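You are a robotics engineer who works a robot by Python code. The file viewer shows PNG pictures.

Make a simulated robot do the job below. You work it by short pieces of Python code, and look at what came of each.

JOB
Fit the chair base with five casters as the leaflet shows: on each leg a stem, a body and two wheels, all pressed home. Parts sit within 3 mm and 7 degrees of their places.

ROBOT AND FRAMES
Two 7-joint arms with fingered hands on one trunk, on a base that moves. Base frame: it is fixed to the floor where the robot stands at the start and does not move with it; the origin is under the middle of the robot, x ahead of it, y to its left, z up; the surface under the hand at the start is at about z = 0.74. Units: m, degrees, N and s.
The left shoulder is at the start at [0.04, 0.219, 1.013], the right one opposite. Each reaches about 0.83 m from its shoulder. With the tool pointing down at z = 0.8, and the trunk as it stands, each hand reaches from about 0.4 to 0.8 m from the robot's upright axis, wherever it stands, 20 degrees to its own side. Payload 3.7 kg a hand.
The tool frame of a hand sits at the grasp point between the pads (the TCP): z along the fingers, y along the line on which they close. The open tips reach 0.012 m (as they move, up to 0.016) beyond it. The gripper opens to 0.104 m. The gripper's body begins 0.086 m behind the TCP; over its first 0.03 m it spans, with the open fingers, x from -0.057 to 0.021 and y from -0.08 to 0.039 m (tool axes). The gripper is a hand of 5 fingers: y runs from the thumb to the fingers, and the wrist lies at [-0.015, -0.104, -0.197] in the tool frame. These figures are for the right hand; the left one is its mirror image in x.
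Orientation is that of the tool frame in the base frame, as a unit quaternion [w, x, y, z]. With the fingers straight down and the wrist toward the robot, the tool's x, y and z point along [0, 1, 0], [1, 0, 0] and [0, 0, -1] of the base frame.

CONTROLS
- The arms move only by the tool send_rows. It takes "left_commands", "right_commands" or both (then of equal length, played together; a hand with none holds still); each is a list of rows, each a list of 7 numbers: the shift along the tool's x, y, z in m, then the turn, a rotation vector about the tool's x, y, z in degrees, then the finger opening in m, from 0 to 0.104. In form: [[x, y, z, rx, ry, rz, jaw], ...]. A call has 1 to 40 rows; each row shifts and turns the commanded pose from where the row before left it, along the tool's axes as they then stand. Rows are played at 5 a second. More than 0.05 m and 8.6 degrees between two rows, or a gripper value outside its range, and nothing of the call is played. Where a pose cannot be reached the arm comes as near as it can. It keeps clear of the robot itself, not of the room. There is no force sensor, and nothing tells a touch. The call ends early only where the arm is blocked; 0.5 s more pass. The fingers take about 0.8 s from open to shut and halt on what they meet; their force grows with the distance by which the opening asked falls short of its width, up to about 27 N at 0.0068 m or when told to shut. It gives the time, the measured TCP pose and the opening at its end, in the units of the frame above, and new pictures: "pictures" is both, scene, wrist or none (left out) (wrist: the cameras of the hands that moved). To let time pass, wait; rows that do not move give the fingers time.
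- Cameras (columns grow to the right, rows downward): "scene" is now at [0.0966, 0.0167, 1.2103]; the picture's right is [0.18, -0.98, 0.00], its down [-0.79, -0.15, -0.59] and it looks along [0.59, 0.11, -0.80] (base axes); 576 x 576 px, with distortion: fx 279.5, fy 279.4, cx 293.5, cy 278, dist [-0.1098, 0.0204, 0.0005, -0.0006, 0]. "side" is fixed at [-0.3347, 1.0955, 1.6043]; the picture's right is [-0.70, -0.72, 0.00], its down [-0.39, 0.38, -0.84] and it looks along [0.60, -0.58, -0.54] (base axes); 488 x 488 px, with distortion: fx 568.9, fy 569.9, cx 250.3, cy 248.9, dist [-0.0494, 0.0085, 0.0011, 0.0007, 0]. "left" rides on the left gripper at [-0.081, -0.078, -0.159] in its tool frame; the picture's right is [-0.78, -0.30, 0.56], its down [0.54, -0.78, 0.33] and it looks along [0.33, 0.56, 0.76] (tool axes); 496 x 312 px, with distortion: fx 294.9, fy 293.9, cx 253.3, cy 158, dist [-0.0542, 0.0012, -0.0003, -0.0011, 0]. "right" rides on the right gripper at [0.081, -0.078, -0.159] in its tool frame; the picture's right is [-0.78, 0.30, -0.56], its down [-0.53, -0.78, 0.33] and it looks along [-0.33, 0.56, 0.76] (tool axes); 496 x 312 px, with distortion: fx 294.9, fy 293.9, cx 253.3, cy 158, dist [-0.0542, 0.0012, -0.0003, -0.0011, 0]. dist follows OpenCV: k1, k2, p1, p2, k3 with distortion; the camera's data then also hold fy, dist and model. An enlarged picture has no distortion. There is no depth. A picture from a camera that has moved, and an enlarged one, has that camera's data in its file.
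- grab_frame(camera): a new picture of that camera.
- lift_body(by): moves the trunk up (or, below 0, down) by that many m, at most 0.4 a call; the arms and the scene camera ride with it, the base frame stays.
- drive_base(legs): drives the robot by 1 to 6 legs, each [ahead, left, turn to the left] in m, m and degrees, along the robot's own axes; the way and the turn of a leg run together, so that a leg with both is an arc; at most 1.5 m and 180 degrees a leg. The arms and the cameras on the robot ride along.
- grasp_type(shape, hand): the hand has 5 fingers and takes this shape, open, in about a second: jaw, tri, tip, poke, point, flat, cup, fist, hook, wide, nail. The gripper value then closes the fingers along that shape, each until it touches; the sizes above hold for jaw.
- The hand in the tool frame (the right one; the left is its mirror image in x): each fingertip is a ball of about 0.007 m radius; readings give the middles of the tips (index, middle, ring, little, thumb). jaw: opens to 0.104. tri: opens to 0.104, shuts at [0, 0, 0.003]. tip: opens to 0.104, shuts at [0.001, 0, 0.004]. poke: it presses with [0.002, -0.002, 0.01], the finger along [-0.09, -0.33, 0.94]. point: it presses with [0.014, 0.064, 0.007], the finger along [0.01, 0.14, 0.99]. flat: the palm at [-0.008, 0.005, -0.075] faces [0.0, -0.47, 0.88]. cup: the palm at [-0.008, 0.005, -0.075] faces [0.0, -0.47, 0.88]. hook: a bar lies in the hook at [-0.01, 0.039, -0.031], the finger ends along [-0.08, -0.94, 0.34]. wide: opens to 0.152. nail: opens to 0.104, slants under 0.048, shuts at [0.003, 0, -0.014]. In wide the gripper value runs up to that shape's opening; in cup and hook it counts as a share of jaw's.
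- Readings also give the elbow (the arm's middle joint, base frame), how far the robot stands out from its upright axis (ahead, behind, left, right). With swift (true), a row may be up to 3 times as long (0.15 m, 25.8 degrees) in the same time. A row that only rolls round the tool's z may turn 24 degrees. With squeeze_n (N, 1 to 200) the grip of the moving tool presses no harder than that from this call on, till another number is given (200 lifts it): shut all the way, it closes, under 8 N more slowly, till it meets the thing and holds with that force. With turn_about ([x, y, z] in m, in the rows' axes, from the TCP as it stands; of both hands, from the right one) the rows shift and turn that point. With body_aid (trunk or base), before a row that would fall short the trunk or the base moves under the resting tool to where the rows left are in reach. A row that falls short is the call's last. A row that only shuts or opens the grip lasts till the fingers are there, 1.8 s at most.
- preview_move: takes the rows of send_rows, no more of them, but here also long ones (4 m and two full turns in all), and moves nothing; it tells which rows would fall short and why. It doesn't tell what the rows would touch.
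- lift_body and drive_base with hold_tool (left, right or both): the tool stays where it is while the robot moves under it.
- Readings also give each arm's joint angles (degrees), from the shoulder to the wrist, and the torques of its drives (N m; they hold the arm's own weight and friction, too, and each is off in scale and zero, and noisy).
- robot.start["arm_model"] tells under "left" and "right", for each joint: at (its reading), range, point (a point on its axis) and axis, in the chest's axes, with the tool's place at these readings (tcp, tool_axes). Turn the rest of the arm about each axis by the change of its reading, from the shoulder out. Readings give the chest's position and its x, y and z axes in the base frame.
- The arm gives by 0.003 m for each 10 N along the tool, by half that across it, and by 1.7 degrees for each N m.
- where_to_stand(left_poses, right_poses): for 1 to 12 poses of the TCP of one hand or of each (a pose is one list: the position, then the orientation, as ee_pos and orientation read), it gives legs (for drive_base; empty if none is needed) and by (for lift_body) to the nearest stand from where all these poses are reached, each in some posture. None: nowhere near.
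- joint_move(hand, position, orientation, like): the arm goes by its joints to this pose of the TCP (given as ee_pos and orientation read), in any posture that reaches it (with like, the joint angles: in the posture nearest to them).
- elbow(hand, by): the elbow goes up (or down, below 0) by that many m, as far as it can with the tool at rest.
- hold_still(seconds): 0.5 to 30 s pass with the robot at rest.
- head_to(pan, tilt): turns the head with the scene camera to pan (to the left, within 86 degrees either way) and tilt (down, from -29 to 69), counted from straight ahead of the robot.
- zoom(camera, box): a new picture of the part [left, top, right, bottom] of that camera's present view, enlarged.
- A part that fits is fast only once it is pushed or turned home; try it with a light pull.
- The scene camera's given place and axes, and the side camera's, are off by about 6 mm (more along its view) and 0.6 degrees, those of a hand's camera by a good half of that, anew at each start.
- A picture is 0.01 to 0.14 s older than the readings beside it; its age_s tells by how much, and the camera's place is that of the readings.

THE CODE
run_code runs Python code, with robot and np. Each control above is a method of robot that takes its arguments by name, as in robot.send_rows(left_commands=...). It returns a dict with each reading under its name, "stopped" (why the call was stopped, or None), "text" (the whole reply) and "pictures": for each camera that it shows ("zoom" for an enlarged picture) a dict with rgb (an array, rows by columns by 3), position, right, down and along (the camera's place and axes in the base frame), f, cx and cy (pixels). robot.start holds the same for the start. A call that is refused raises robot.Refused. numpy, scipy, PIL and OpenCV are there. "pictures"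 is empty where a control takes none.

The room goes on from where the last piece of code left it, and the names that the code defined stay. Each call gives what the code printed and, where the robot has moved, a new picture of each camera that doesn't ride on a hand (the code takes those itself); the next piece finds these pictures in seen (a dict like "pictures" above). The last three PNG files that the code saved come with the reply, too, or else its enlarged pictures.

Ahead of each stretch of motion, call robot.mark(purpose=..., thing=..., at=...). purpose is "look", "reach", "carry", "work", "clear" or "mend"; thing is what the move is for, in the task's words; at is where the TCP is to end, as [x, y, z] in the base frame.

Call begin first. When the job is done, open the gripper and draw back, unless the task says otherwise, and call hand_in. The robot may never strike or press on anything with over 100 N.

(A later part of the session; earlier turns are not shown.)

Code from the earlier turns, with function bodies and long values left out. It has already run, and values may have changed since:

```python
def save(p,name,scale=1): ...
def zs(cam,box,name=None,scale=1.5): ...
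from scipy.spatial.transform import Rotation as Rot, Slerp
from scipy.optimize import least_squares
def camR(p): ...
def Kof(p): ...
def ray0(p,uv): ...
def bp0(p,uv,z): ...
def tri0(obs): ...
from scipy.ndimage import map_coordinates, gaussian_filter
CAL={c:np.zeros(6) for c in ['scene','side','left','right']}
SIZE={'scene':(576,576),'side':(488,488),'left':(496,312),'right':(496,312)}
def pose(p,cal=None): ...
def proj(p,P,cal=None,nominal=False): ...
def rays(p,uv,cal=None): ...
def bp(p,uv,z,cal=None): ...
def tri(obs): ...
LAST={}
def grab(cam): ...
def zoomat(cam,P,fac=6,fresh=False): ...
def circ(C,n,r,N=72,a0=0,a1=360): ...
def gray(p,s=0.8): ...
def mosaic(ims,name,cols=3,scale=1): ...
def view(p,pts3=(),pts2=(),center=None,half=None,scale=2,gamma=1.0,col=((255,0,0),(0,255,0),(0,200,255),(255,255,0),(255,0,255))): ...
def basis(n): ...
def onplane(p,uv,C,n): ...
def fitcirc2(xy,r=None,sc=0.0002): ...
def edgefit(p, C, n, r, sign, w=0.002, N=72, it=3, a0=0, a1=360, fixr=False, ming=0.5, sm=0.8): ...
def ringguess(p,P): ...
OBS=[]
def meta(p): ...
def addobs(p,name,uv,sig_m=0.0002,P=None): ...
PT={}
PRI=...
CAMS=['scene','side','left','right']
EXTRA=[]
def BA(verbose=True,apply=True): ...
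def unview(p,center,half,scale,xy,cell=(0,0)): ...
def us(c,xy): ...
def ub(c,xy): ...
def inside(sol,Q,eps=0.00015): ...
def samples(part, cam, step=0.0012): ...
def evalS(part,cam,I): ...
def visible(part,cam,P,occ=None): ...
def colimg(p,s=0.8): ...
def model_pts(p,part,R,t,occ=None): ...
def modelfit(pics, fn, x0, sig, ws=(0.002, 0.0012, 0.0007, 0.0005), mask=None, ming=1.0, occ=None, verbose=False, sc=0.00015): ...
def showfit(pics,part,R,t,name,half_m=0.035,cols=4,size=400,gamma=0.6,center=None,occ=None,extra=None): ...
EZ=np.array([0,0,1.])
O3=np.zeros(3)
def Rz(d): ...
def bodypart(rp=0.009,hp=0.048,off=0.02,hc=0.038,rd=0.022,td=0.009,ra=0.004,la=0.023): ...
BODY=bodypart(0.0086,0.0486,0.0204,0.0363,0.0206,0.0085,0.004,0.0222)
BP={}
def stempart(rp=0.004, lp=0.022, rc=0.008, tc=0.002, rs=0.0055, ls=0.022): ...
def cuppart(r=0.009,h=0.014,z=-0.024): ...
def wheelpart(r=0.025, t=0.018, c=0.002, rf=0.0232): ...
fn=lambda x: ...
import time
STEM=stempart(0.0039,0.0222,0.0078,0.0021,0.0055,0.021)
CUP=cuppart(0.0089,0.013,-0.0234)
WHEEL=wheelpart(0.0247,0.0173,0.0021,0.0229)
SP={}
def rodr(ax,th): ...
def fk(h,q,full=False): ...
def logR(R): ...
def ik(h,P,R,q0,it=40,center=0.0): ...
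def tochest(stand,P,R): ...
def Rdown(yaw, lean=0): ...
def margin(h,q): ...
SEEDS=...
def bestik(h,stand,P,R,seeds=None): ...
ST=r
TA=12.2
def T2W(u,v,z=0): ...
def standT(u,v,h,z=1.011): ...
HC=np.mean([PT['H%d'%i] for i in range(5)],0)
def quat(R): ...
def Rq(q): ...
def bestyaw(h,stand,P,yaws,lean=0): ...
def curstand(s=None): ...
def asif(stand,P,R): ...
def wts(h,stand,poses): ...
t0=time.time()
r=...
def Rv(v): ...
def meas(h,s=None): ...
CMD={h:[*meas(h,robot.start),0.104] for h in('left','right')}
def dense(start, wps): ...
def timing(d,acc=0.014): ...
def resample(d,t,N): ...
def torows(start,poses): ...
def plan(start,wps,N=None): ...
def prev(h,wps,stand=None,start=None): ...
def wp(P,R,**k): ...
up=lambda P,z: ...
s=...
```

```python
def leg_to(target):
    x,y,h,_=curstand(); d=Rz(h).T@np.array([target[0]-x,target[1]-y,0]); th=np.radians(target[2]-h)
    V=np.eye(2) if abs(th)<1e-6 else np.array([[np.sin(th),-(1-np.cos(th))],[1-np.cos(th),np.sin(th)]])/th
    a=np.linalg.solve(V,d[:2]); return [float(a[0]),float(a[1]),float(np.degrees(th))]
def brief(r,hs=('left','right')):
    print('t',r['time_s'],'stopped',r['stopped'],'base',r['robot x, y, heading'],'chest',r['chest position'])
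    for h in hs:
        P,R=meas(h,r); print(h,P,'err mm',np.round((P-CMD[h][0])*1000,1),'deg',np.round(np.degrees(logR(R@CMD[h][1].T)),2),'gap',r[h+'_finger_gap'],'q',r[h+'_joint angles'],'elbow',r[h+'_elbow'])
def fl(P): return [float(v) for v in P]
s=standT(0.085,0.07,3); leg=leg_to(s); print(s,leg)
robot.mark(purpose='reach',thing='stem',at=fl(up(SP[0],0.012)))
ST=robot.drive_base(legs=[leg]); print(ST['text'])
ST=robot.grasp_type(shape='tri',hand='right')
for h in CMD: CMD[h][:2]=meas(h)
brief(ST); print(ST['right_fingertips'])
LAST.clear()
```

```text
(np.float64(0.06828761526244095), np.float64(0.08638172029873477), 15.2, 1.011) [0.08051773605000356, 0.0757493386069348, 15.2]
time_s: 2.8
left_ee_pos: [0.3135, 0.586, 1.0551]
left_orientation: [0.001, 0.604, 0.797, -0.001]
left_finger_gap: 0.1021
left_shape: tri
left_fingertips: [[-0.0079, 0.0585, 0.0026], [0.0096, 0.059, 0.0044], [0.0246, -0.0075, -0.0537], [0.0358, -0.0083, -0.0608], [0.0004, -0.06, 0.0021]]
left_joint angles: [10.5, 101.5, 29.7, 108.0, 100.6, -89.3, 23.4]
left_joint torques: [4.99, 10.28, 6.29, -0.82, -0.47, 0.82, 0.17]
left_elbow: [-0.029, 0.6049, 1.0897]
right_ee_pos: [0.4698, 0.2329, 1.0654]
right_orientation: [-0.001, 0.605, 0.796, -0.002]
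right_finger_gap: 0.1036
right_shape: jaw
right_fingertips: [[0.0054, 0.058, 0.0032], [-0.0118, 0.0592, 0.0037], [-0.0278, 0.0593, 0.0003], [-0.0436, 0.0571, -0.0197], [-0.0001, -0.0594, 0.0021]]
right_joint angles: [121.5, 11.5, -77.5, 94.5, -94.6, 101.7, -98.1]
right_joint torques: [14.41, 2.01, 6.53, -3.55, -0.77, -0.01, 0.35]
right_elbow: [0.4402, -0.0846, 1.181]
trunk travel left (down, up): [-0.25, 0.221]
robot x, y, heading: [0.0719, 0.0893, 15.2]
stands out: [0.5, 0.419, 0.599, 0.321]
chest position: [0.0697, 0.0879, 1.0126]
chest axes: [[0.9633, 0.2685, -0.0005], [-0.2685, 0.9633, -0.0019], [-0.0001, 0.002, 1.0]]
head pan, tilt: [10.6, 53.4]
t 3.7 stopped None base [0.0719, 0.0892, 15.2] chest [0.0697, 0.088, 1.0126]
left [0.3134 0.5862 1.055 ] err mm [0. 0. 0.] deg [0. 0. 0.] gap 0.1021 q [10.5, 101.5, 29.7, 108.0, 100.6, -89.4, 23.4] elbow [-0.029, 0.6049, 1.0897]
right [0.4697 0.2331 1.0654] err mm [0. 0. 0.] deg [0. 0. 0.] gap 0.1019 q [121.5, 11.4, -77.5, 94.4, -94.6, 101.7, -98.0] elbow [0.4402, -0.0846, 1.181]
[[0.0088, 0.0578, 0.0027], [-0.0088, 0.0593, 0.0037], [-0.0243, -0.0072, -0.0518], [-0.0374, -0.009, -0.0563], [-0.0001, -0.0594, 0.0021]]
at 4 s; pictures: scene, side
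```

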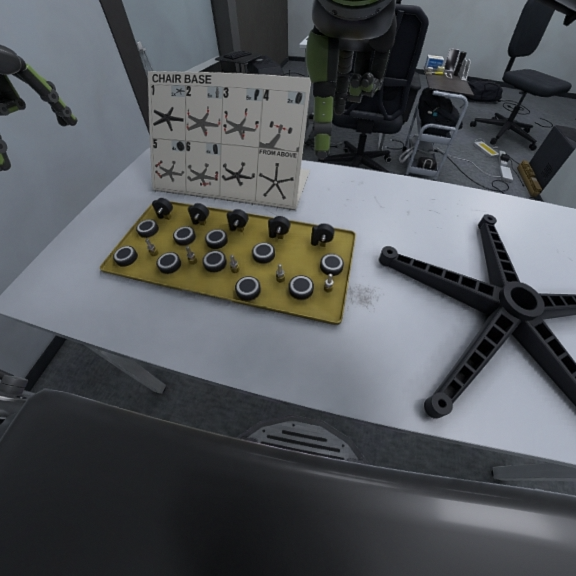

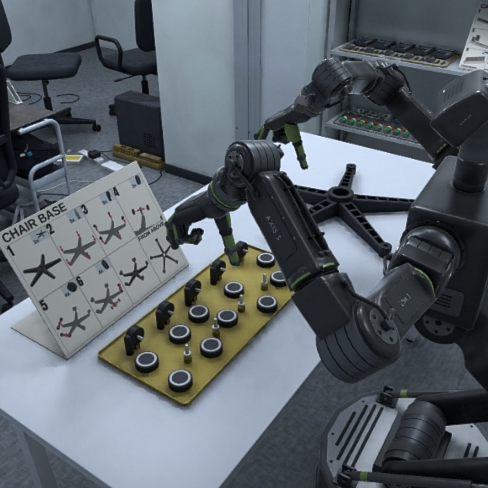

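```python
VIEW=[0]
for o in OBS: o[0]['view']=(o[0]['cam'],0)
GONE=set()
def fitwheel(p,P,n=EZ,w=0.0025):
    f=edgefit(p,P,n,0.0165,+1,w=w,ming=2,it=4)
    if f is None: return None
    f2=edgefit(p,f['C'],n,0.0212,-1,w=0.001,ming=2)
    if f2 is None: return None
    if f['n']<50 or f2['n']<50 or abs(f['r']-0.0165)>0.0005 or np.linalg.norm(f['C']-f2['C'])>0.0004: return None
    return dict(C=(f['C']+f2['C'])/2,c=(f['c']+f2['c'])/2,uv=np.r_[f['uv'],f2['uv']],p=p,r=f['r'])
def fithole(p,P):
    # start from the dark bore
    g=gray(p,1.5); Q=np.array([[P[0]+a,P[1]+b,P[2]-0.001] for a in np.arange(-.005,.0051,.0005) for b in np.arange(-.005,.0051,.0005)])
    ring=circ(O3,EZ,0.0038,16); best=[]
    for q in Q:
        uv=proj(p,q+ring); uo=proj(p,q+ring*2.2+[0,0,0.001])
        best.append(map_coordinates(g,uv[:,::-1].T,order=1,mode='nearest').mean()-np.median(map_coordinates(g,uo[:,::-1].T,order=1,mode='nearest')))
    C=Q[np.argmin(best)]+[0,0,0.001]
    if min(best)>-12: return None
    f=edgefit(p,C,EZ,0.00665,+1,w=0.001,ming=0.3)
    if f is None or f['n']<45 or abs(f['r']-0.00665)>0.0003: return None
    return f
def survey(cams,names=None,show='a.png',add=True):
    VIEW[0]+=1; ims=[]
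    for c in cams:
        full=grab(c); W,H=SIZE[c]
        for n in names or PT:
            if n in GONE or n[0] not in 'WH': continue
            R,o=pose(full); q=(PT[n]-o)@R
            if q[2]<0.05 or np.abs(q[:2]/q[2]).max()>1.25: continue
            u,v=proj(full,PT[n])[0]
            if not(6<u<W-6 and 6<v<H-6): continue
            fac=min(6,H/(full['f']*0.075/q[2]))
            p=zoomat(c,PT[n],max(fac,1.2)); p['view']=(c,VIEW[0])
            f=fitwheel(p,PT[n]) if n[0]=='W' else fithole(p,PT[n])
            if f is None: continue
            print(c,n,np.round((f['C']-PT[n])[:2]*1000,2),end=' | ')
            if add: addobs(p,n,f['c'],0.0001 if n[0]=='W' else 0.0002)
            half=int(0.03*p['f']/q[2]); ims.append(view(p,[],[f['uv']],center=f['C'],half=half,scale=70/half,gamma=0.7))
        print()
    if show and ims: mosaic(ims,show,cols=8)
def BA(verbose=False,apply=True,vs=(0.0003,0.06)):
    names=[n for n in PT if any(o[1]==n for o in OBS)]; ix={n:k for k,n in enumerate(names)}
    views=sorted({o[0]['view'] for o in OBS}); iv={v:k for k,v in enumerate(views)}
    n0=np.array([ray0(o[0],o[2])[0] for o in OBS]); R0=np.array([camR(o[0]) for o in OBS]); o0=np.array([o[0]['position'] for o in OBS])
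    ic=np.array([CAMS.index(o[0]['cam']) for o in OBS]); ip=np.array([ix[o[1]] for o in OBS]); iw=np.array([iv[o[0]['view']] for o in OBS]); sg=np.array([o[3] for o in OBS])
    NP=3*len(names); vsig=np.array([np.r_[[vs[0]]*3,[np.radians(vs[1])]*3]*(0.01 if v[0]=='side' else 1) for v in views])
    pri=np.concatenate([PRI[c] for c in CAMS])
    def fun(x):
        cal=x[:24].reshape(4,6); P=x[24:24+NP].reshape(-1,3); V=x[24+NP:].reshape(-1,6)
        d=cal[ic]+V[iw]; Rr=R0@Rot.from_rotvec(d[:,3:]).as_matrix(); oo=o0+np.einsum('nij,nj->ni',R0,d[:,:3])
        q=np.einsum('ni,nij->nj',P[ip]-oo,Rr)
        r=[((q[:,:2]-n0[:,:2]*q[:,2:])/(np.linalg.norm(n0,axis=1)*sg)[:,None]).ravel(),x[:24]/pri,(V/vsig).ravel()]
        for g in 'WH':
            z=np.array([P[ix[n],2] for n in names if n[0]==g]); r.append((z-z.mean())/0.0001)
        Hs=np.array([P[ix['H%d'%i],:2] for i in range(5)]); c=Hs.mean(0); zc=(Hs-c)@[1,1j]; w=np.exp(-2j*np.pi/5*np.arange(5)); a=(zc/w).mean(); e=zc-a*w
        r+=[e.real/0.0001,e.imag/0.0001]
        for f in EXTRA: r.append(f({c:cal[k] for k,c in enumerate(CAMS)},{n:P[ix[n]] for n in names}))
        return np.concatenate(r)
    x0=np.r_[np.concatenate([CAL[c] for c in CAMS]),np.concatenate([PT[n] for n in names]),np.zeros(6*len(views))]
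    s=least_squares(fun,x0,x_scale=1e-3,loss='soft_l1',f_scale=2.5)
    cal=s.x[:24].reshape(4,6); P=s.x[24:24+NP].reshape(-1,3); V=s.x[24+NP:].reshape(-1,6); sd=np.sqrt(np.diag(np.linalg.pinv(s.jac.T@s.jac)))
    print('shift of points mm',np.round(np.mean([P[ix[n]]-PT[n] for n in names],0)*1000,2),'sd',np.round(sd[24:27]*1000,2),'Rpent %.5f'%np.linalg.norm(P[ix['H0']]-np.mean([P[ix['H%d'%i]] for i in range(5)],0)))
    if apply:
        for k,c in enumerate(CAMS): CAL[c]=cal[k].copy()
        for n in names: PT[n]=P[ix[n]].copy()
    res=s.fun[:2*len(OBS)].reshape(-1,2)*sg[:,None]*1000
    print('rms mm %.3f cost %.1f n %d'%(np.sqrt((res**2).mean()),s.cost,len(OBS)))
    for k,c in enumerate(CAMS): print(c,np.round(cal[k][:3]*1000,2),np.round(np.degrees(cal[k][3:]),2),'+-',np.round(sd[6*k:6*k+3]*1000,2),np.round(np.degrees(sd[6*k+3:6*k+6]),2))
    if verbose:
        for n in names: print(n,P[ix[n]],end='; ')
        print()
        for v in views: print(v,np.round(V[iv[v]][:3]*1000,2),np.round(np.degrees(V[iv[v]][3:]),3))
    print('large',[(o[0]['view'],o[1],np.round(r,2)) for o,r in zip(OBS,res) if np.linalg.norm(r)>3*o[3]*1000])
PT0={k:v.copy() for k,v in PT.items()}; SP0={k:v.copy() for k,v in SP.items()}; BP0={k:v.copy() for k,v in BP.items()}
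def retie():
    # carry the stems and bodies along with the wheels (similarity)
    A=np.array([PT0[n] for n in PT0]);B=np.array([PT[n] for n in PT0]); a=(A-A.mean(0))[:,:2]@[1,1j]; b=(B-B.mean(0))[:,:2]@[1,1j]; k=(a.conj()@b)/(a.conj()@a)
    def f(P): z=k*((P[:2]-A.mean(0)[:2])@[1,1j]); return np.array([z.real,z.imag,(P[2]-A.mean(0)[2])*abs(k)])+B.mean(0)
    for i in range(5): SP[i]=f(SP0[i]); BP[i]=np.r_[f(BP0[i][:3]),BP0[i][3]+np.degrees(np.angle(k))]
survey(['scene','left','right'])
BA(True); retie()
```

```text
scene W0 [-0.25  0.47] | scene W1 [-0.29  0.5 ] | scene W2 [-0.29  0.34] | scene W3 [-0.27  0.45] | scene W4 [-0.22  0.53] | scene W5 [-0.27  0.42] | scene W6 [-0.27  0.41] | scene W7 [-0.28  0.47] | scene W8 [-0.31  0.47] | scene W9 [-0.36  0.22] | scene H0 [-0.29  0.47] | scene H1 [-0.32  0.41] | scene H4 [-0.16  0.34] | 
left W4 [ 0.23 -0.01] | left W5 [ 0.04 -0.02] | left W6 [0.2  0.23] | left W7 [-0.04  0.27] | left W8 [0.23 0.52] | left W9 [0.04 0.6 ] | 
right W0 [-2.32  0.23] | right W1 [-1.96 -0.05] | right W2 [-2.26 -0.42] | right W3 [-1.91 -0.48] | right W4 [-2.29 -0.62] | right H0 [-2.48  0.82] | 
shift of points mm [-0.85 -1.16 -0.22] sd [2.53 1.6  3.11] Rpent 0.26037
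rms mm 0.057 cost 14.4 n 66
scene [ 0.64  4.31 -8.53] [ 0.01 -0.14  0.01] +- [1.48 1.47 2.19] [0.06 0.08 0.1 ]
side [-0.18 -1.32  0.08] [-0.48 -0.25 -0.09] +- [2.32 2.18 3.29] [0.05 0.1  0.08]
left [ 2.51 -1.79  3.64] [ 0.11 -0.21 -0.05] +- [1.59 1.42 2.35] [0.12 0.12 0.1 ]
right [-0.   -0.63 -5.43] [-0.02 -0.02 -0.28] +- [1.51 1.58 2.48] [0.13 0.09 0.11]
W0 [0.522  0.2159 0.7671]; W1 [0.4406 0.2491 0.7671]; W2 [0.487  0.3616 0.7671]; W3 [0.3921 0.3426 0.7671]; W4 [0.4766 0.481  0.7671]; W5 [0.4198 0.4443 0.7671]; W6 [0.4519 0.5557 0.7671]; W7 [0.372  0.5329 0.7671]; W8 [0.4323 0.6581 0.7671]; W9 [0.3427 0.64   0.7671]; H0 [0.5923 0.1136 0.7798]; H1 [ 0.8207 -0.0901  0.7798]; H2 [ 0.6975 -0.3703  0.7799]; H3 [ 0.3929 -0.3397  0.7798]; H4 [ 0.328  -0.0406  0.7799]; 
('left', 0) [-0.11 -0.11 -0.29] [ 0.033 -0.015  0.014]
('left', 1) [0.16 0.07 0.31] [-0.027  0.004 -0.017]
('right', 0) [-0.12  0.19  0.02] [-0.042 -0.048 -0.065]
('right', 1) [ 0.12 -0.2  -0.05] [0.04  0.047 0.047]
('scene', 0) [-0.06 -0.04  0.06] [ 0.006 -0.001 -0.002]
('scene', 1) [ 0.07  0.06 -0.08] [-0.006 -0.003  0.002]
('side', 0) [-0. -0.  0.] [-0. -0. -0.]
large []
at 4 s; pictures: a.png
```

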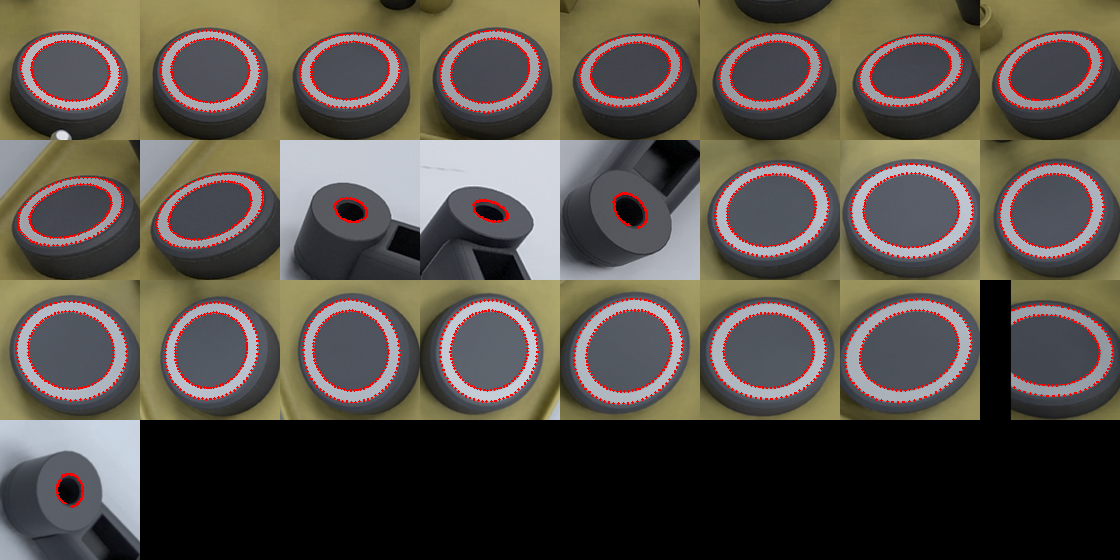

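```python
def move(h,wps,N=None,extra=0,show=True,**kw):
    global ST
    ps=plan(CMD[h],wps,N)
    ps+= [ps[-1]]*extra
    while ps:
        chunk,ps=ps[:40],ps[40:]
        rows=torows(CMD[h],chunk)
        ST=robot.send_rows(**{h+'_commands':rows},**kw); CMD[h]=list(chunk[-1]); LAST.clear()
        if ST['stopped']: print('STOPPED',ST['text']); break
    if show: brief(ST,(h,))
    return ST
def tips(h,s=None):
    s=s or ST; P,R=meas(h,s); return P+np.array(s[h+'_fingertips'])@R.T
w=[wp(up(SP[0],0.055),Rdown(40),jaw=0.03)]
print(prev('right',w))
robot.mark(purpose='reach',thing='stem',at=fl(up(SP[0],0.012)))
move('right',w); print(ST['right_fingertips'])
survey(['right']); BA(True); retie()
save(LAST['right'],'b.png',2)
p=zoomat('right',up(SP[0],0.04),2.2); T=tips('right')
view(p,[T[[0,1,4]],model_pts(p,STEM,np.eye(3),SP[0])[1]],scale=2,gamma=0.7).save('c.png')
```

```text
9 rows: every row is in reach
t 6.8 stopped None base [0.0719, 0.0892, 15.2] chest [0.0702, 0.087, 1.0126]
right [0.4663 0.2002 0.829 ] err mm [-0.1 -0.9  0.2] deg [-0.05 -0.1   0.1 ] gap 0.0281 q [97.3, 27.3, -94.7, 122.9, -121.6, 74.7, -102.9] elbow [0.4823, -0.1596, 1.0479]
[[0.0081, 0.0222, 0.0044], [-0.0088, 0.0209, 0.0046], [-0.0249, -0.0068, -0.0561], [-0.0371, -0.0084, -0.0632], [0.0005, -0.0231, 0.0031]]
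right W1 [-1.67 -1.52] | right W3 [-0.94 -3.08] | 
shift of points mm [ 3.95 -0.25 -5.41] sd [1.21 1.05 2.23] Rpent 0.26252
rms mm 0.062 cost 22.0 n 68
scene [ 2.77  5.17 -6.87] [ 0.02 -0.15  0.01] +- [0.9  1.36 1.84] [0.06 0.08 0.09]
side [-2.74  0.49 -6.97] [-0.5  -0.26 -0.09] +- [2.08 2.07 2.55] [0.05 0.09 0.07]
left [ 2.62 -2.7   6.33] [ 0.11 -0.27 -0.04] +- [1.41 1.23 1.81] [0.11 0.11 0.09]
right [ 1.65 -1.45 -2.4 ] [ 0.01 -0.08 -0.25] +- [1.31 1.16 1.82] [0.11 0.09 0.11]
W0 [0.5263 0.2153 0.7617]; W1 [0.4442 0.2488 0.7617]; W2 [0.491  0.3623 0.7616]; W3 [0.3953 0.343  0.7616]; W4 [0.4806 0.4827 0.7617]; W5 [0.4232 0.4457 0.7617]; W6 [0.4556 0.558  0.7616]; W7 [0.3751 0.535  0.7617]; W8 [0.4359 0.6613 0.7617]; W9 [0.3455 0.643  0.7616]; H0 [0.5972 0.1122 0.7745]; H1 [ 0.8274 -0.0932  0.7745]; H2 [ 0.7032 -0.3757  0.7745]; H3 [ 0.3962 -0.3449  0.7745]; H4 [ 0.3307 -0.0433  0.7745]; 
('left', 0) [-0.03 -0.15 -0.33] [0.043 0.008 0.01 ]
('left', 1) [0.07 0.11 0.37] [-0.036 -0.023 -0.012]
('right', 0) [-0.12  0.26  0.12] [-0.065 -0.044 -0.09 ]
('right', 1) [-0.16 -0.25  0.15] [0.046 0.021 0.061]
('right', 2) [ 0.33 -0.03 -0.3 ] [0.016 0.017 0.008]
('scene', 0) [ 0.15 -0.01 -0.01] [-0.001  0.006 -0.001]
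('scene', 1) [-0.14  0.03 -0.01] [ 0.002 -0.01   0.001]
('side', 0) [-0.  0. -0.] [-0. -0. -0.]
large []
at 7 s; pictures: scene, side, a.png, b.png, c.png
```

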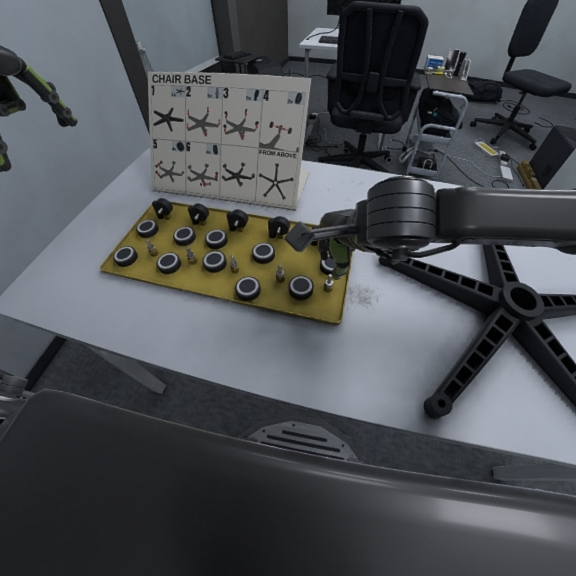

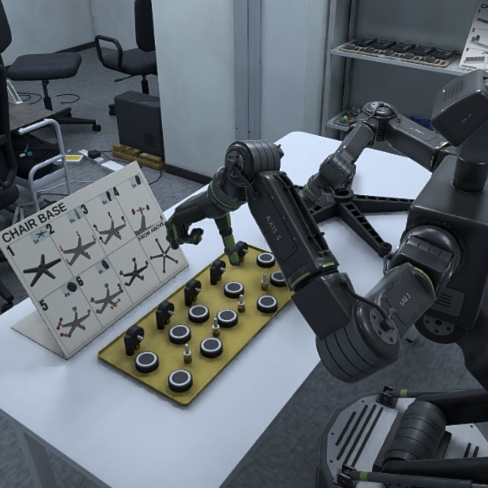

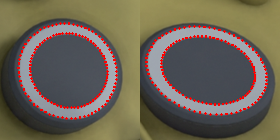

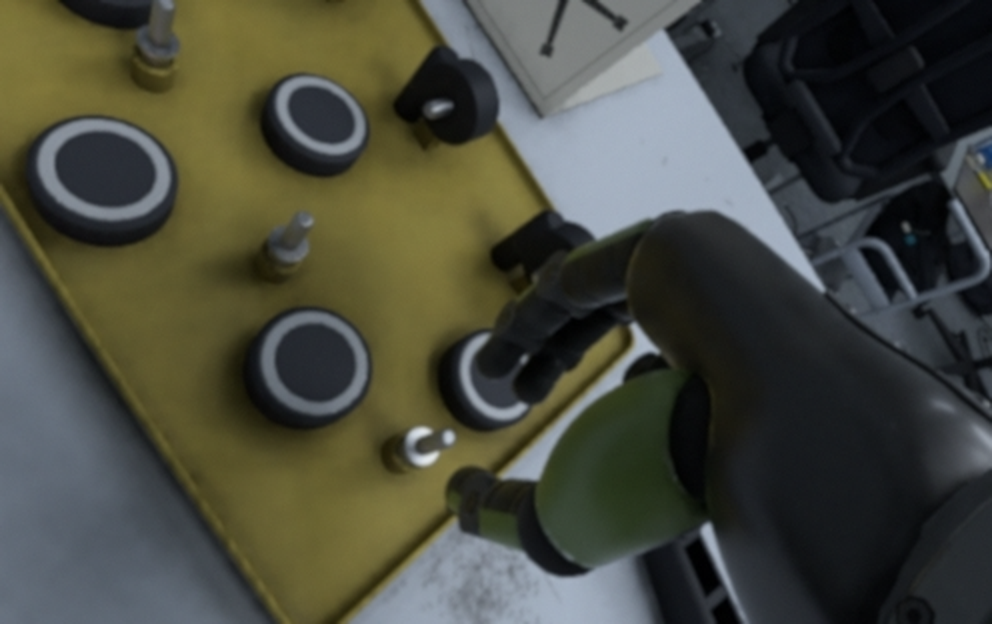

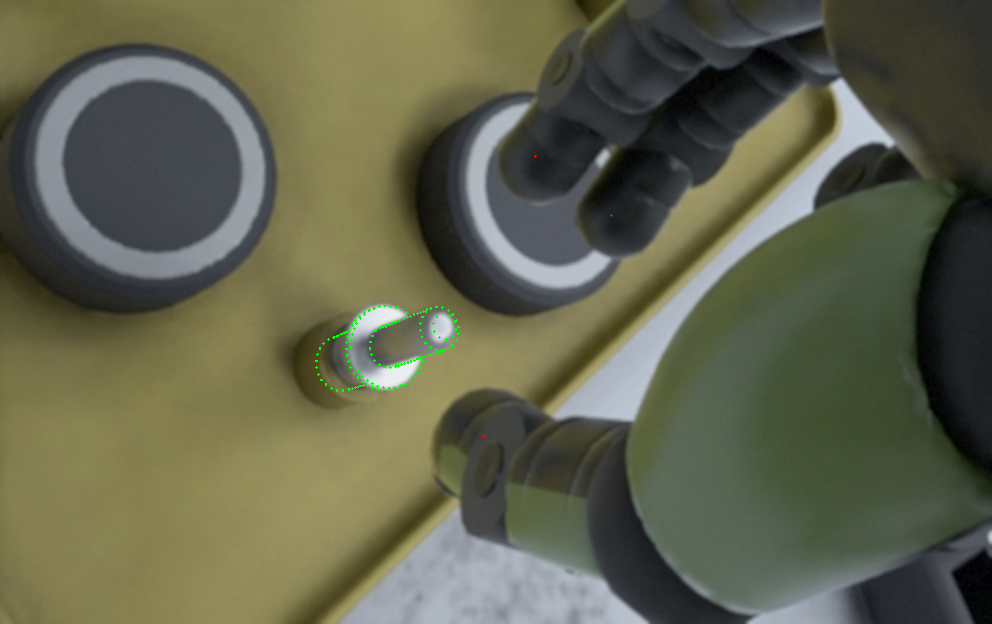

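```python
OBS[:]=[o for o in OBS if o[0]['view']!=('right',2)]
survey(['right'],show=None); BA(); retie()
def ballpts(p,C,r=0.007):
    o=pose(p)[1]; return circ(C,C-o,r,30)
ims=[]
T=tips('right')
for k in (0,1,4):
    p=zoomat('right',T[k],4); ims.append(view(p,[T[k],ballpts(p,T[k])],center=T[k],half=100,scale=1.8,gamma=0.5))
p=zoomat('scene',T[4],6,True); ims.append(view(p,[T[[0,1,4]],ballpts(p,T[4]),ballpts(p,T[0])],center=T[4],half=90,scale=2,gamma=0.5))
T=tips('left'); grab('left'); grab('side')
for c,k in (('left',0),('left',1),('scene',0),('scene',4),('side',1),('side',4)):
    p=zoomat(c,T[k],4 if c=='left' else 6)
    if p is not None: ims.append(view(p,[T[k],ballpts(p,T[k])],center=T[k],half=100 if c=='left' else 60,scale=1.8 if c=='left' else 3,gamma=0.5))
mosaic(ims,'a.png',cols=4)
```

```text
right W1 [-0.39  0.12] | right W2 [-0.75 -0.49] | right W3 [-0.22 -0.34] | 
shift of points mm [ 0.35  0.06 -0.29] sd [1.18 1.06 2.22] Rpent 0.26271
rms mm 0.062 cost 22.8 n 69
scene [ 2.84  5.07 -6.84] [ 0.02 -0.15  0.01] +- [0.9  1.35 1.84] [0.06 0.08 0.09]
side [-3.08  0.59 -7.56] [-0.5  -0.26 -0.1 ] +- [2.07 2.07 2.51] [0.05 0.09 0.07]
left [ 2.43 -2.81  6.51] [ 0.11 -0.27 -0.05] +- [1.39 1.23 1.81] [0.11 0.11 0.09]
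right [ 1.65 -1.2  -2.32] [ 0.07 -0.06 -0.21] +- [1.32 1.14 1.82] [0.1  0.09 0.1 ]
large []
at 7 s; pictures: a.png
```

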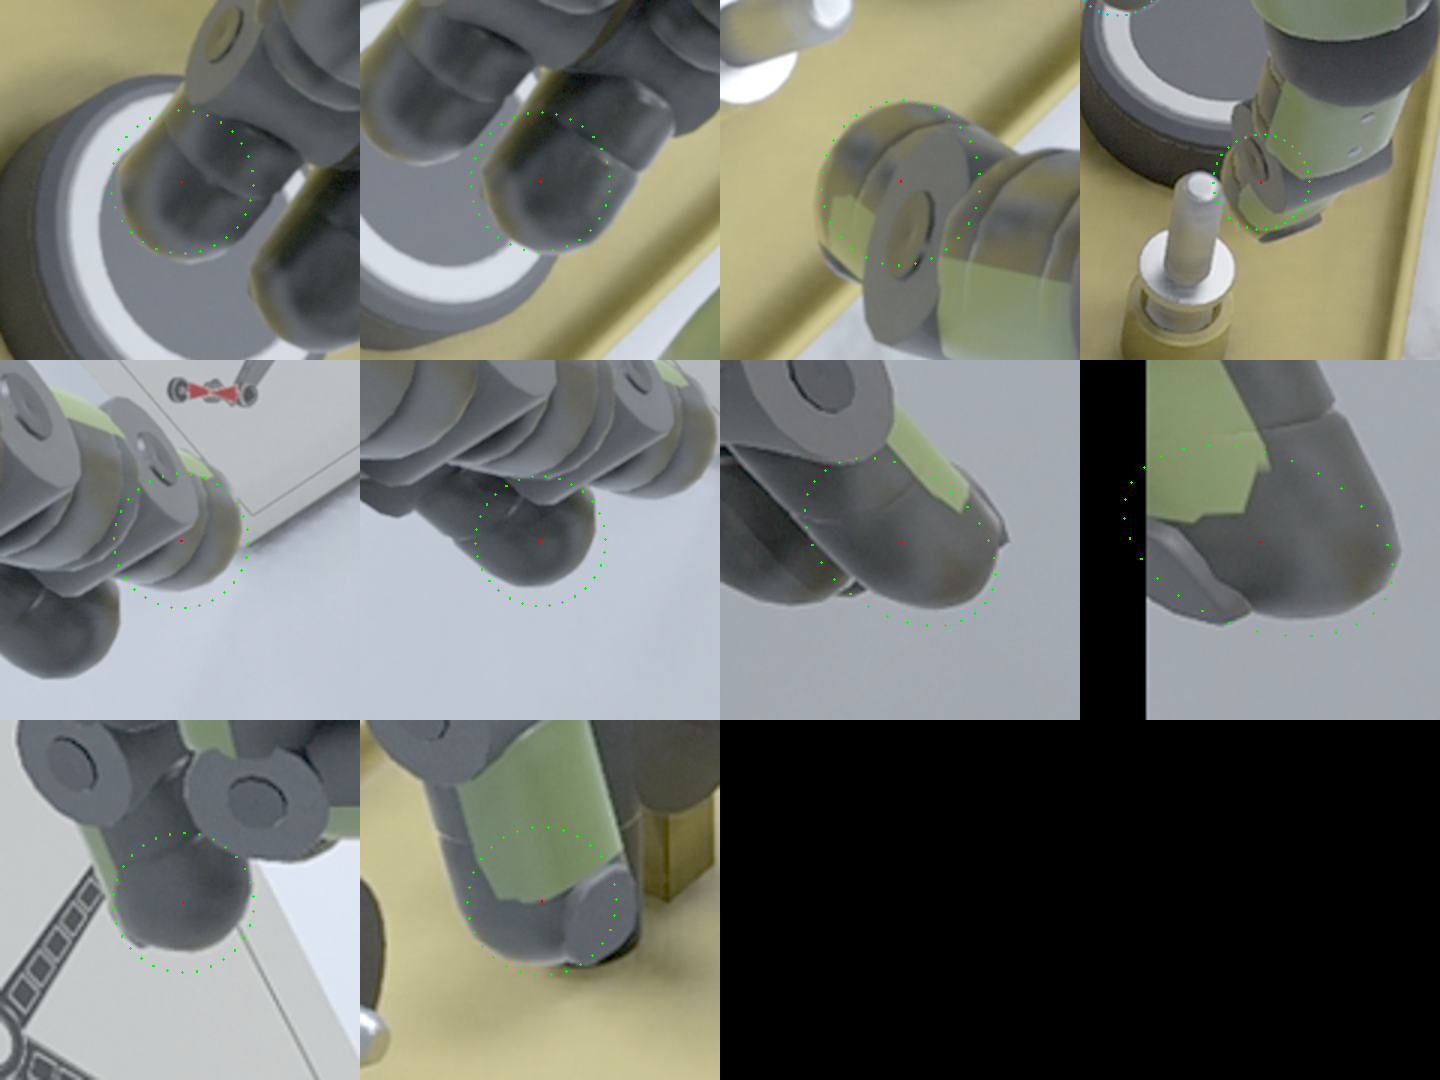

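```python
TIPOBS=[]
T=tips('right')
for k,o in ((0,(5,6)),(1,(8,1)),(4,(0,4))):
    p=zoomat('right',T[k],4); TIPOBS.append((meta(p),T[k],proj(p,T[k])[0]+np.array(o)/1.8))
T=tips('left')
for c,k,o in (('left',0,(0,-12)),('left',1,(-6,-16)),('scene',0,(3,-12)),('scene',4,(0,-15)),('side',1,(0,-17)),('side',4,(9,-9))):
    p=zoomat(c,T[k],4 if c=='left' else 6); TIPOBS.append((meta(p),T[k],proj(p,T[k])[0]+np.array(o)/(1.8 if c=='left' else 3)))
def tipres(cal,P):
    r=[]
    for p,X,uv in TIPOBS:
        R,o=pose(p,cal); q=(X-o)@R; n=ray0(p,uv)[0]; r+=list((q[:2]-n[:2]*q[2])/np.linalg.norm(n)/0.0008)
    return np.array(r)
EXTRA[:]=[tipres]
BA(True); retie(); print(np.round(tipres(CAL,PT)*0.8,1))
def scl(part,k): return [(o*k,a,[(r*k,h*k) for r,h in pr]) for o,a,pr in part]
BODY0,STEM0,CUP0,WHEEL0=BODY,STEM,CUP,WHEEL
def rescale():
    global BODY,STEM,CUP,WHEEL,KS
    KS=np.linalg.norm(PT['H0']-PT['H2'])/np.linalg.norm(PT0['H0']-PT0['H2']); BODY,STEM,CUP,WHEEL=[scl(p,KS) for p in(BODY0,STEM0,CUP0,WHEEL0)]
rescale(); print(KS,SP[0])
pics=[zoomat('right',SP[0],4),zoomat('scene',SP[0],6)]
x,sd,dat=modelfit(pics,lambda x:(STEM+CUP,np.eye(3),x),SP[0],[.001]*3,ws=(0.0015,0.001,0.0005),verbose=True); print(x,sd)
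x1,sd,dat=modelfit(pics[:1],lambda x:(STEM+CUP,np.eye(3),np.r_[x,SP[0][2]]),SP[0][:2],[.001]*2,ws=(0.0015,0.001,0.0005),verbose=True); print(x1,sd)
showfit(pics,STEM+CUP,np.eye(3),x,'a.png',size=400,gamma=1)
```

```text
shift of points mm [-0.    0.61 -1.08] sd [0.61 0.47 0.7 ] Rpent 0.26281
rms mm 0.060 cost 25.0 n 69
scene [ 2.67  5.53 -6.07] [ 0.02 -0.19 -0.04] +- [0.68 0.63 0.7 ] [0.06 0.06 0.07]
side [-2.64  1.67 -7.84] [-0.51 -0.3  -0.14] +- [1.41 1.12 1.92] [0.05 0.07 0.06]
left [ 2.76 -1.78  7.21] [ 0.1  -0.31 -0.1 ] +- [0.67 0.63 0.68] [0.1  0.1  0.07]
right [ 1.05 -1.41 -1.69] [ 0.08 -0.09 -0.27] +- [0.49 0.53 0.66] [0.1  0.08 0.07]
W0 [0.5267 0.216  0.7603]; W1 [0.4445 0.2494 0.7603]; W2 [0.4912 0.3631 0.7602]; W3 [0.3955 0.3437 0.7603]; W4 [0.4807 0.4836 0.7603]; W5 [0.4233 0.4465 0.7603]; W6 [0.4556 0.559  0.7603]; W7 [0.375  0.5358 0.7603]; W8 [0.4358 0.6624 0.7603]; W9 [0.3453 0.644  0.7603]; H0 [0.5978 0.1129 0.7732]; H1 [ 0.8285 -0.0926  0.7731]; H2 [ 0.7044 -0.3755  0.7732]; H3 [ 0.397  -0.3449  0.7732]; H4 [ 0.3311 -0.0431  0.7732]; 
('left', 0) [-0.03 -0.22 -0.36] [0.053 0.009 0.009]
('left', 1) [0.05 0.08 0.4 ] [-0.029 -0.03  -0.013]
('right', 0) [-0.15  0.28  0.12] [-0.073 -0.058 -0.097]
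('right', 1) [-0.24 -0.27  0.12] [0.046 0.002 0.056]
('right', 3) [ 0.33 -0.03 -0.27] [0.025 0.036 0.018]
('scene', 0) [ 0.22 -0.01 -0.02] [-0.001  0.011  0.001]
('scene', 1) [-0.18  0.02  0.02] [ 0.003 -0.007  0.004]
('side', 0) [ 0. -0. -0.] [0. 0. 0.]
large []
[ 0.2 -0.3 -0.1  0.2  0.6  0.1 -0.2  0.1  0.4  0.6 -0.1  0.1 -0.1  0.1  0.3  0.5 -0.7 -0.3]
1.0097542349040531 [0.4706 0.201  0.7671]
inl [('right', 152, 170), ('scene', 181, 197)]
[0.4718 0.2011 0.7655] [0.0001 0.     0.0002]
inl [('right', 180, 189)]
[0.4699 0.2013] [0.0001 0.    ]
at 7 s; pictures: a.png
```

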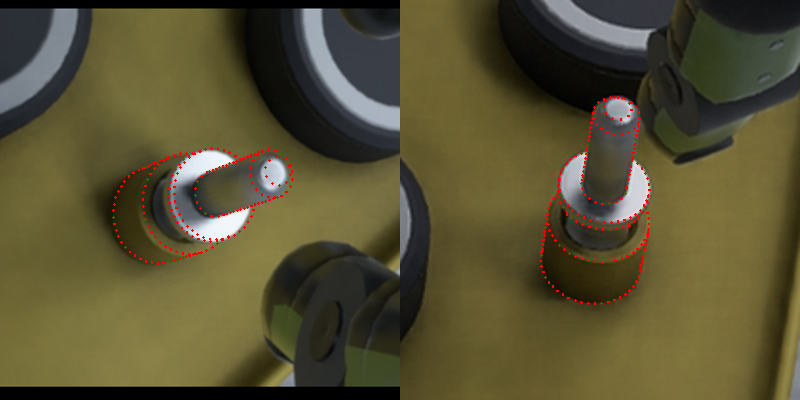

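```python
R=Rdown(40); S=np.array([0.4701,0.2012,0.767])
G=up(S,0.013)-R@[0,0.0015,0]+[0,0.0005,0]
robot.mark(purpose='reach',thing='stem',at=fl(G))
move('right',[wp(up(G,0.028),R,r=0.008),wp(G,R,v=0.02,jaw=0.022)])
def grip(h,jaw,sq=None,show=True):
    global ST
    kw={} if sq is None else dict(squeeze_n=sq)
    ST=robot.send_rows(**{h+'_commands':[[0,0,0,0,0,0,float(jaw)]]},**kw); CMD[h][2]=jaw; LAST.clear()
    if show: brief(ST,(h,)); print(ST[h+'_fingertips'])
P,Rm=meas('right'); print('stem in tool',(S-P)@Rm, ST['right_fingertips'])
p=zoomat('right',up(S,0.01),4); i1=view(p,[model_pts(p,STEM,np.eye(3),S)[1]],scale=1.5,gamma=0.7)
grip('right',0,12)
p=zoomat('right',up(S,0.01),4); i2=view(p,[model_pts(p,STEM,np.eye(3),S)[1]],scale=1.5,gamma=0.7)
mosaic([i1,i2],'a.png',cols=2)
```

```text
t 8.1 stopped None base [0.0719, 0.0892, 15.2] chest [0.0702, 0.087, 1.0126]
right [0.4696 0.2009 0.7816] err mm [0.6 0.2 1.6] deg [-0.05 -0.1   0.1 ] gap 0.0204 q [91.6, 27.0, -99.1, 122.0, -130.1, 72.1, -100.9] elbow [0.4826, -0.1562, 1.0187]
stem in tool [-0.0001  0.0006  0.0146] [[0.0092, 0.0173, 0.0028], [-0.0095, 0.0167, 0.003], [-0.0249, -0.0068, -0.0561], [-0.0371, -0.0084, -0.0632], [0.0004, -0.0145, 0.0015]]
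t 9.4 stopped None base [0.0719, 0.0892, 15.2] chest [0.0702, 0.0871, 1.0126]
right [0.4695 0.2004 0.7818] err mm [ 0.5 -0.3  1.8] deg [ 0.01 -0.26  0.1 ] gap 0.0 q [91.7, 27.1, -99.1, 122.1, -130.1, 72.2, -100.8] elbow [0.4826, -0.1562, 1.0187]
[[0.0086, 0.0073, 0.0035], [-0.0087, 0.0043, 0.0042], [-0.0249, -0.0068, -0.0561], [-0.0359, -0.0079, -0.0618], [0.0007, -0.0073, 0.0031]]
at 10 s; pictures: scene, side, a.png
```

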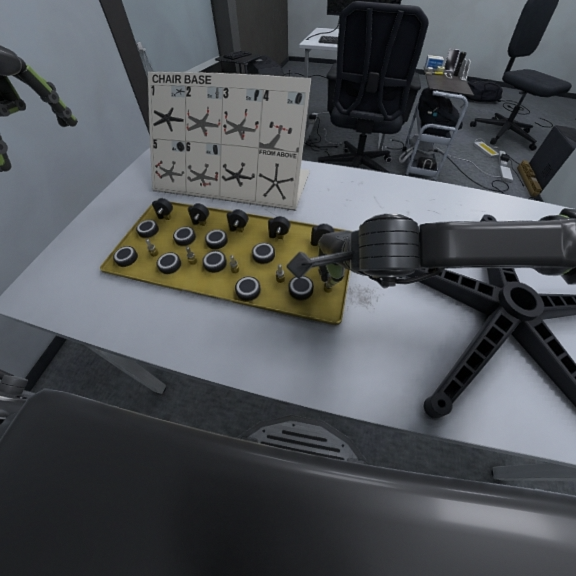

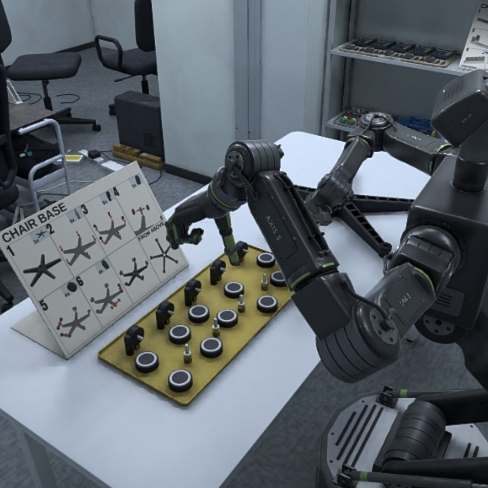

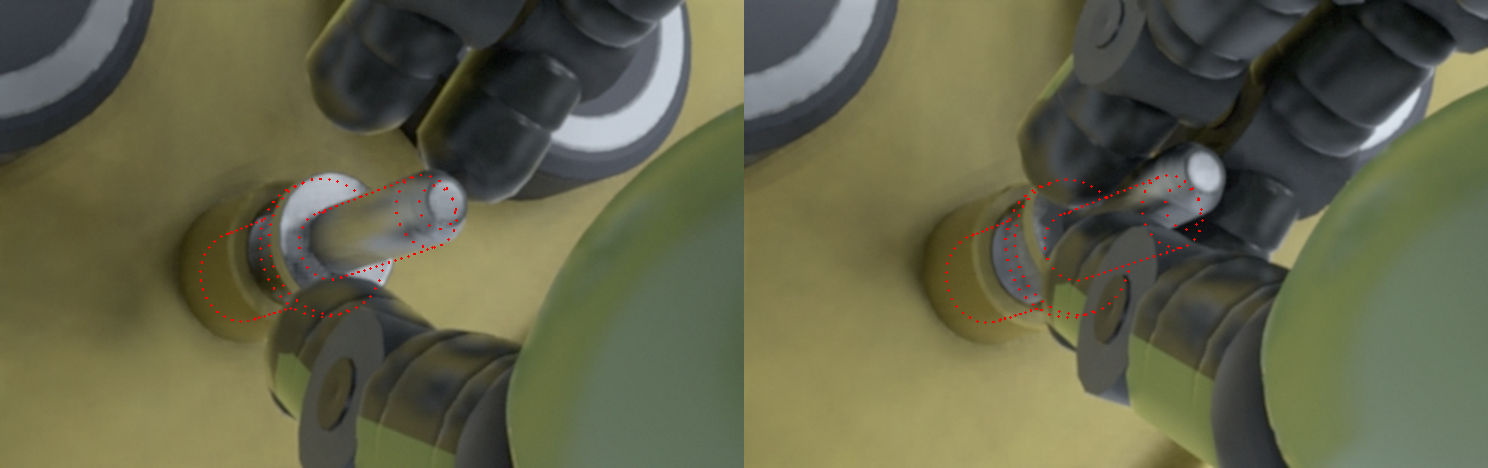

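```python
robot.mark(purpose='carry',thing='stem',at=fl(up(PT['H1'],0.05)))
move('right',[wp(up(CMD['right'][0],0.02),CMD['right'][1],v=0.012,r=0.004),wp(up(CMD['right'][0],0.06),CMD['right'][1],v=0.03)])
print(ST['right_fingertips'])
P,R=meas('right'); g=P+R@[0,0.002,0.0146]
pics=[zoomat('right',g,4),zoomat('scene',g,6),zoomat('side',g,6)]
showfit(pics,STEM,np.eye(3),g,'a.png',size=480,gamma=0.7,half_m=0.035)
```

```text
t 11.2 stopped None base [0.0719, 0.0892, 15.2] chest [0.0702, 0.0871, 1.0126]
right [0.4694 0.2017 0.8386] err mm [ 0.4  1.  -1.4] deg [-0.05 -0.1   0.1 ] gap 0.0 q [98.1, 27.5, -93.6, 122.4, -119.9, 75.1, -104.0] elbow [0.4806, -0.1623, 1.0509]
[[0.0088, 0.0029, 0.0033], [-0.009, 0.0005, 0.0031], [-0.0253, -0.0037, -0.0661], [-0.0366, -0.0054, -0.0709], [0.0012, -0.0008, 0.0021]]
at 11 s; pictures: scene, side, a.png
```

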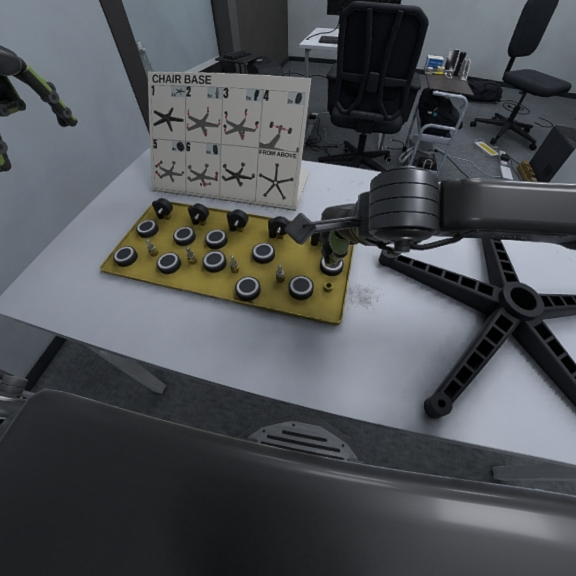

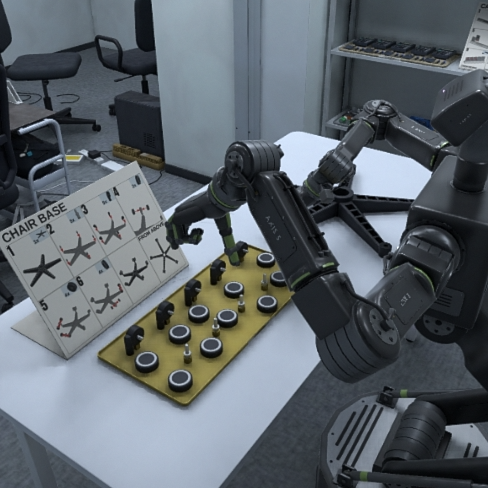

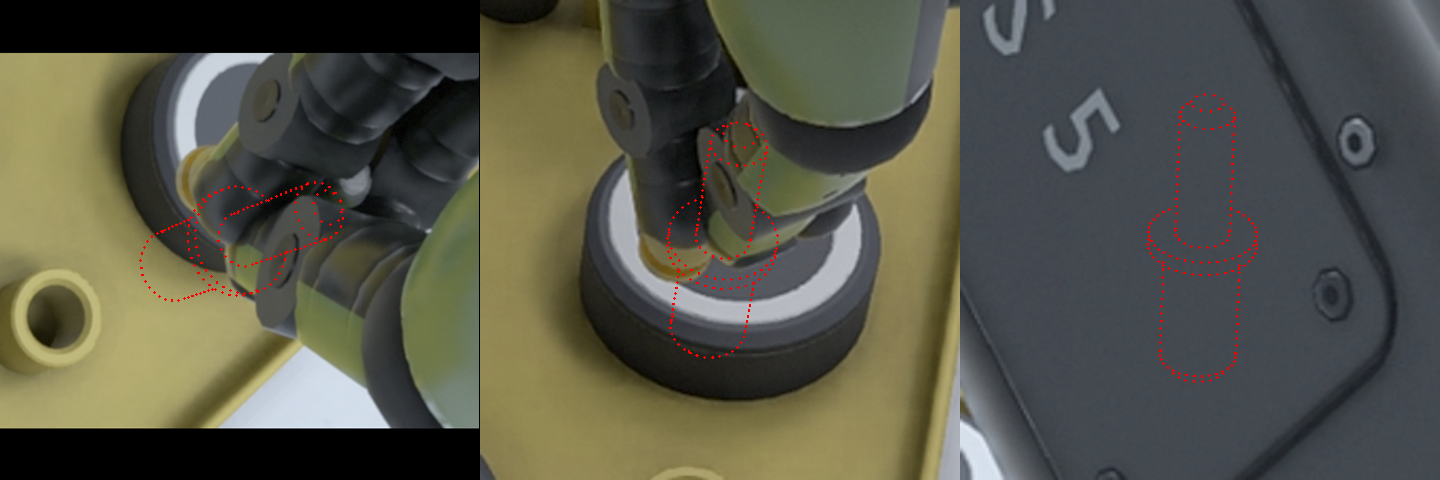

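```python
g=P+R@[0,0.012,0.012]
pics=[zoomat('right',g,5),zoomat('scene',g,6)]
view(pics[0],scale=2.5,gamma=0.6).save('a.png')
view(pics[1],center=g,half=110,scale=4,gamma=0.6).save('b.png')
grab('left'); save(LAST['left'],'c.png',2); print(proj(LAST['left'],g))
```

```text
[[667.3128  15.6311]]
at 11 s; pictures: a.png, b.png, c.png
```

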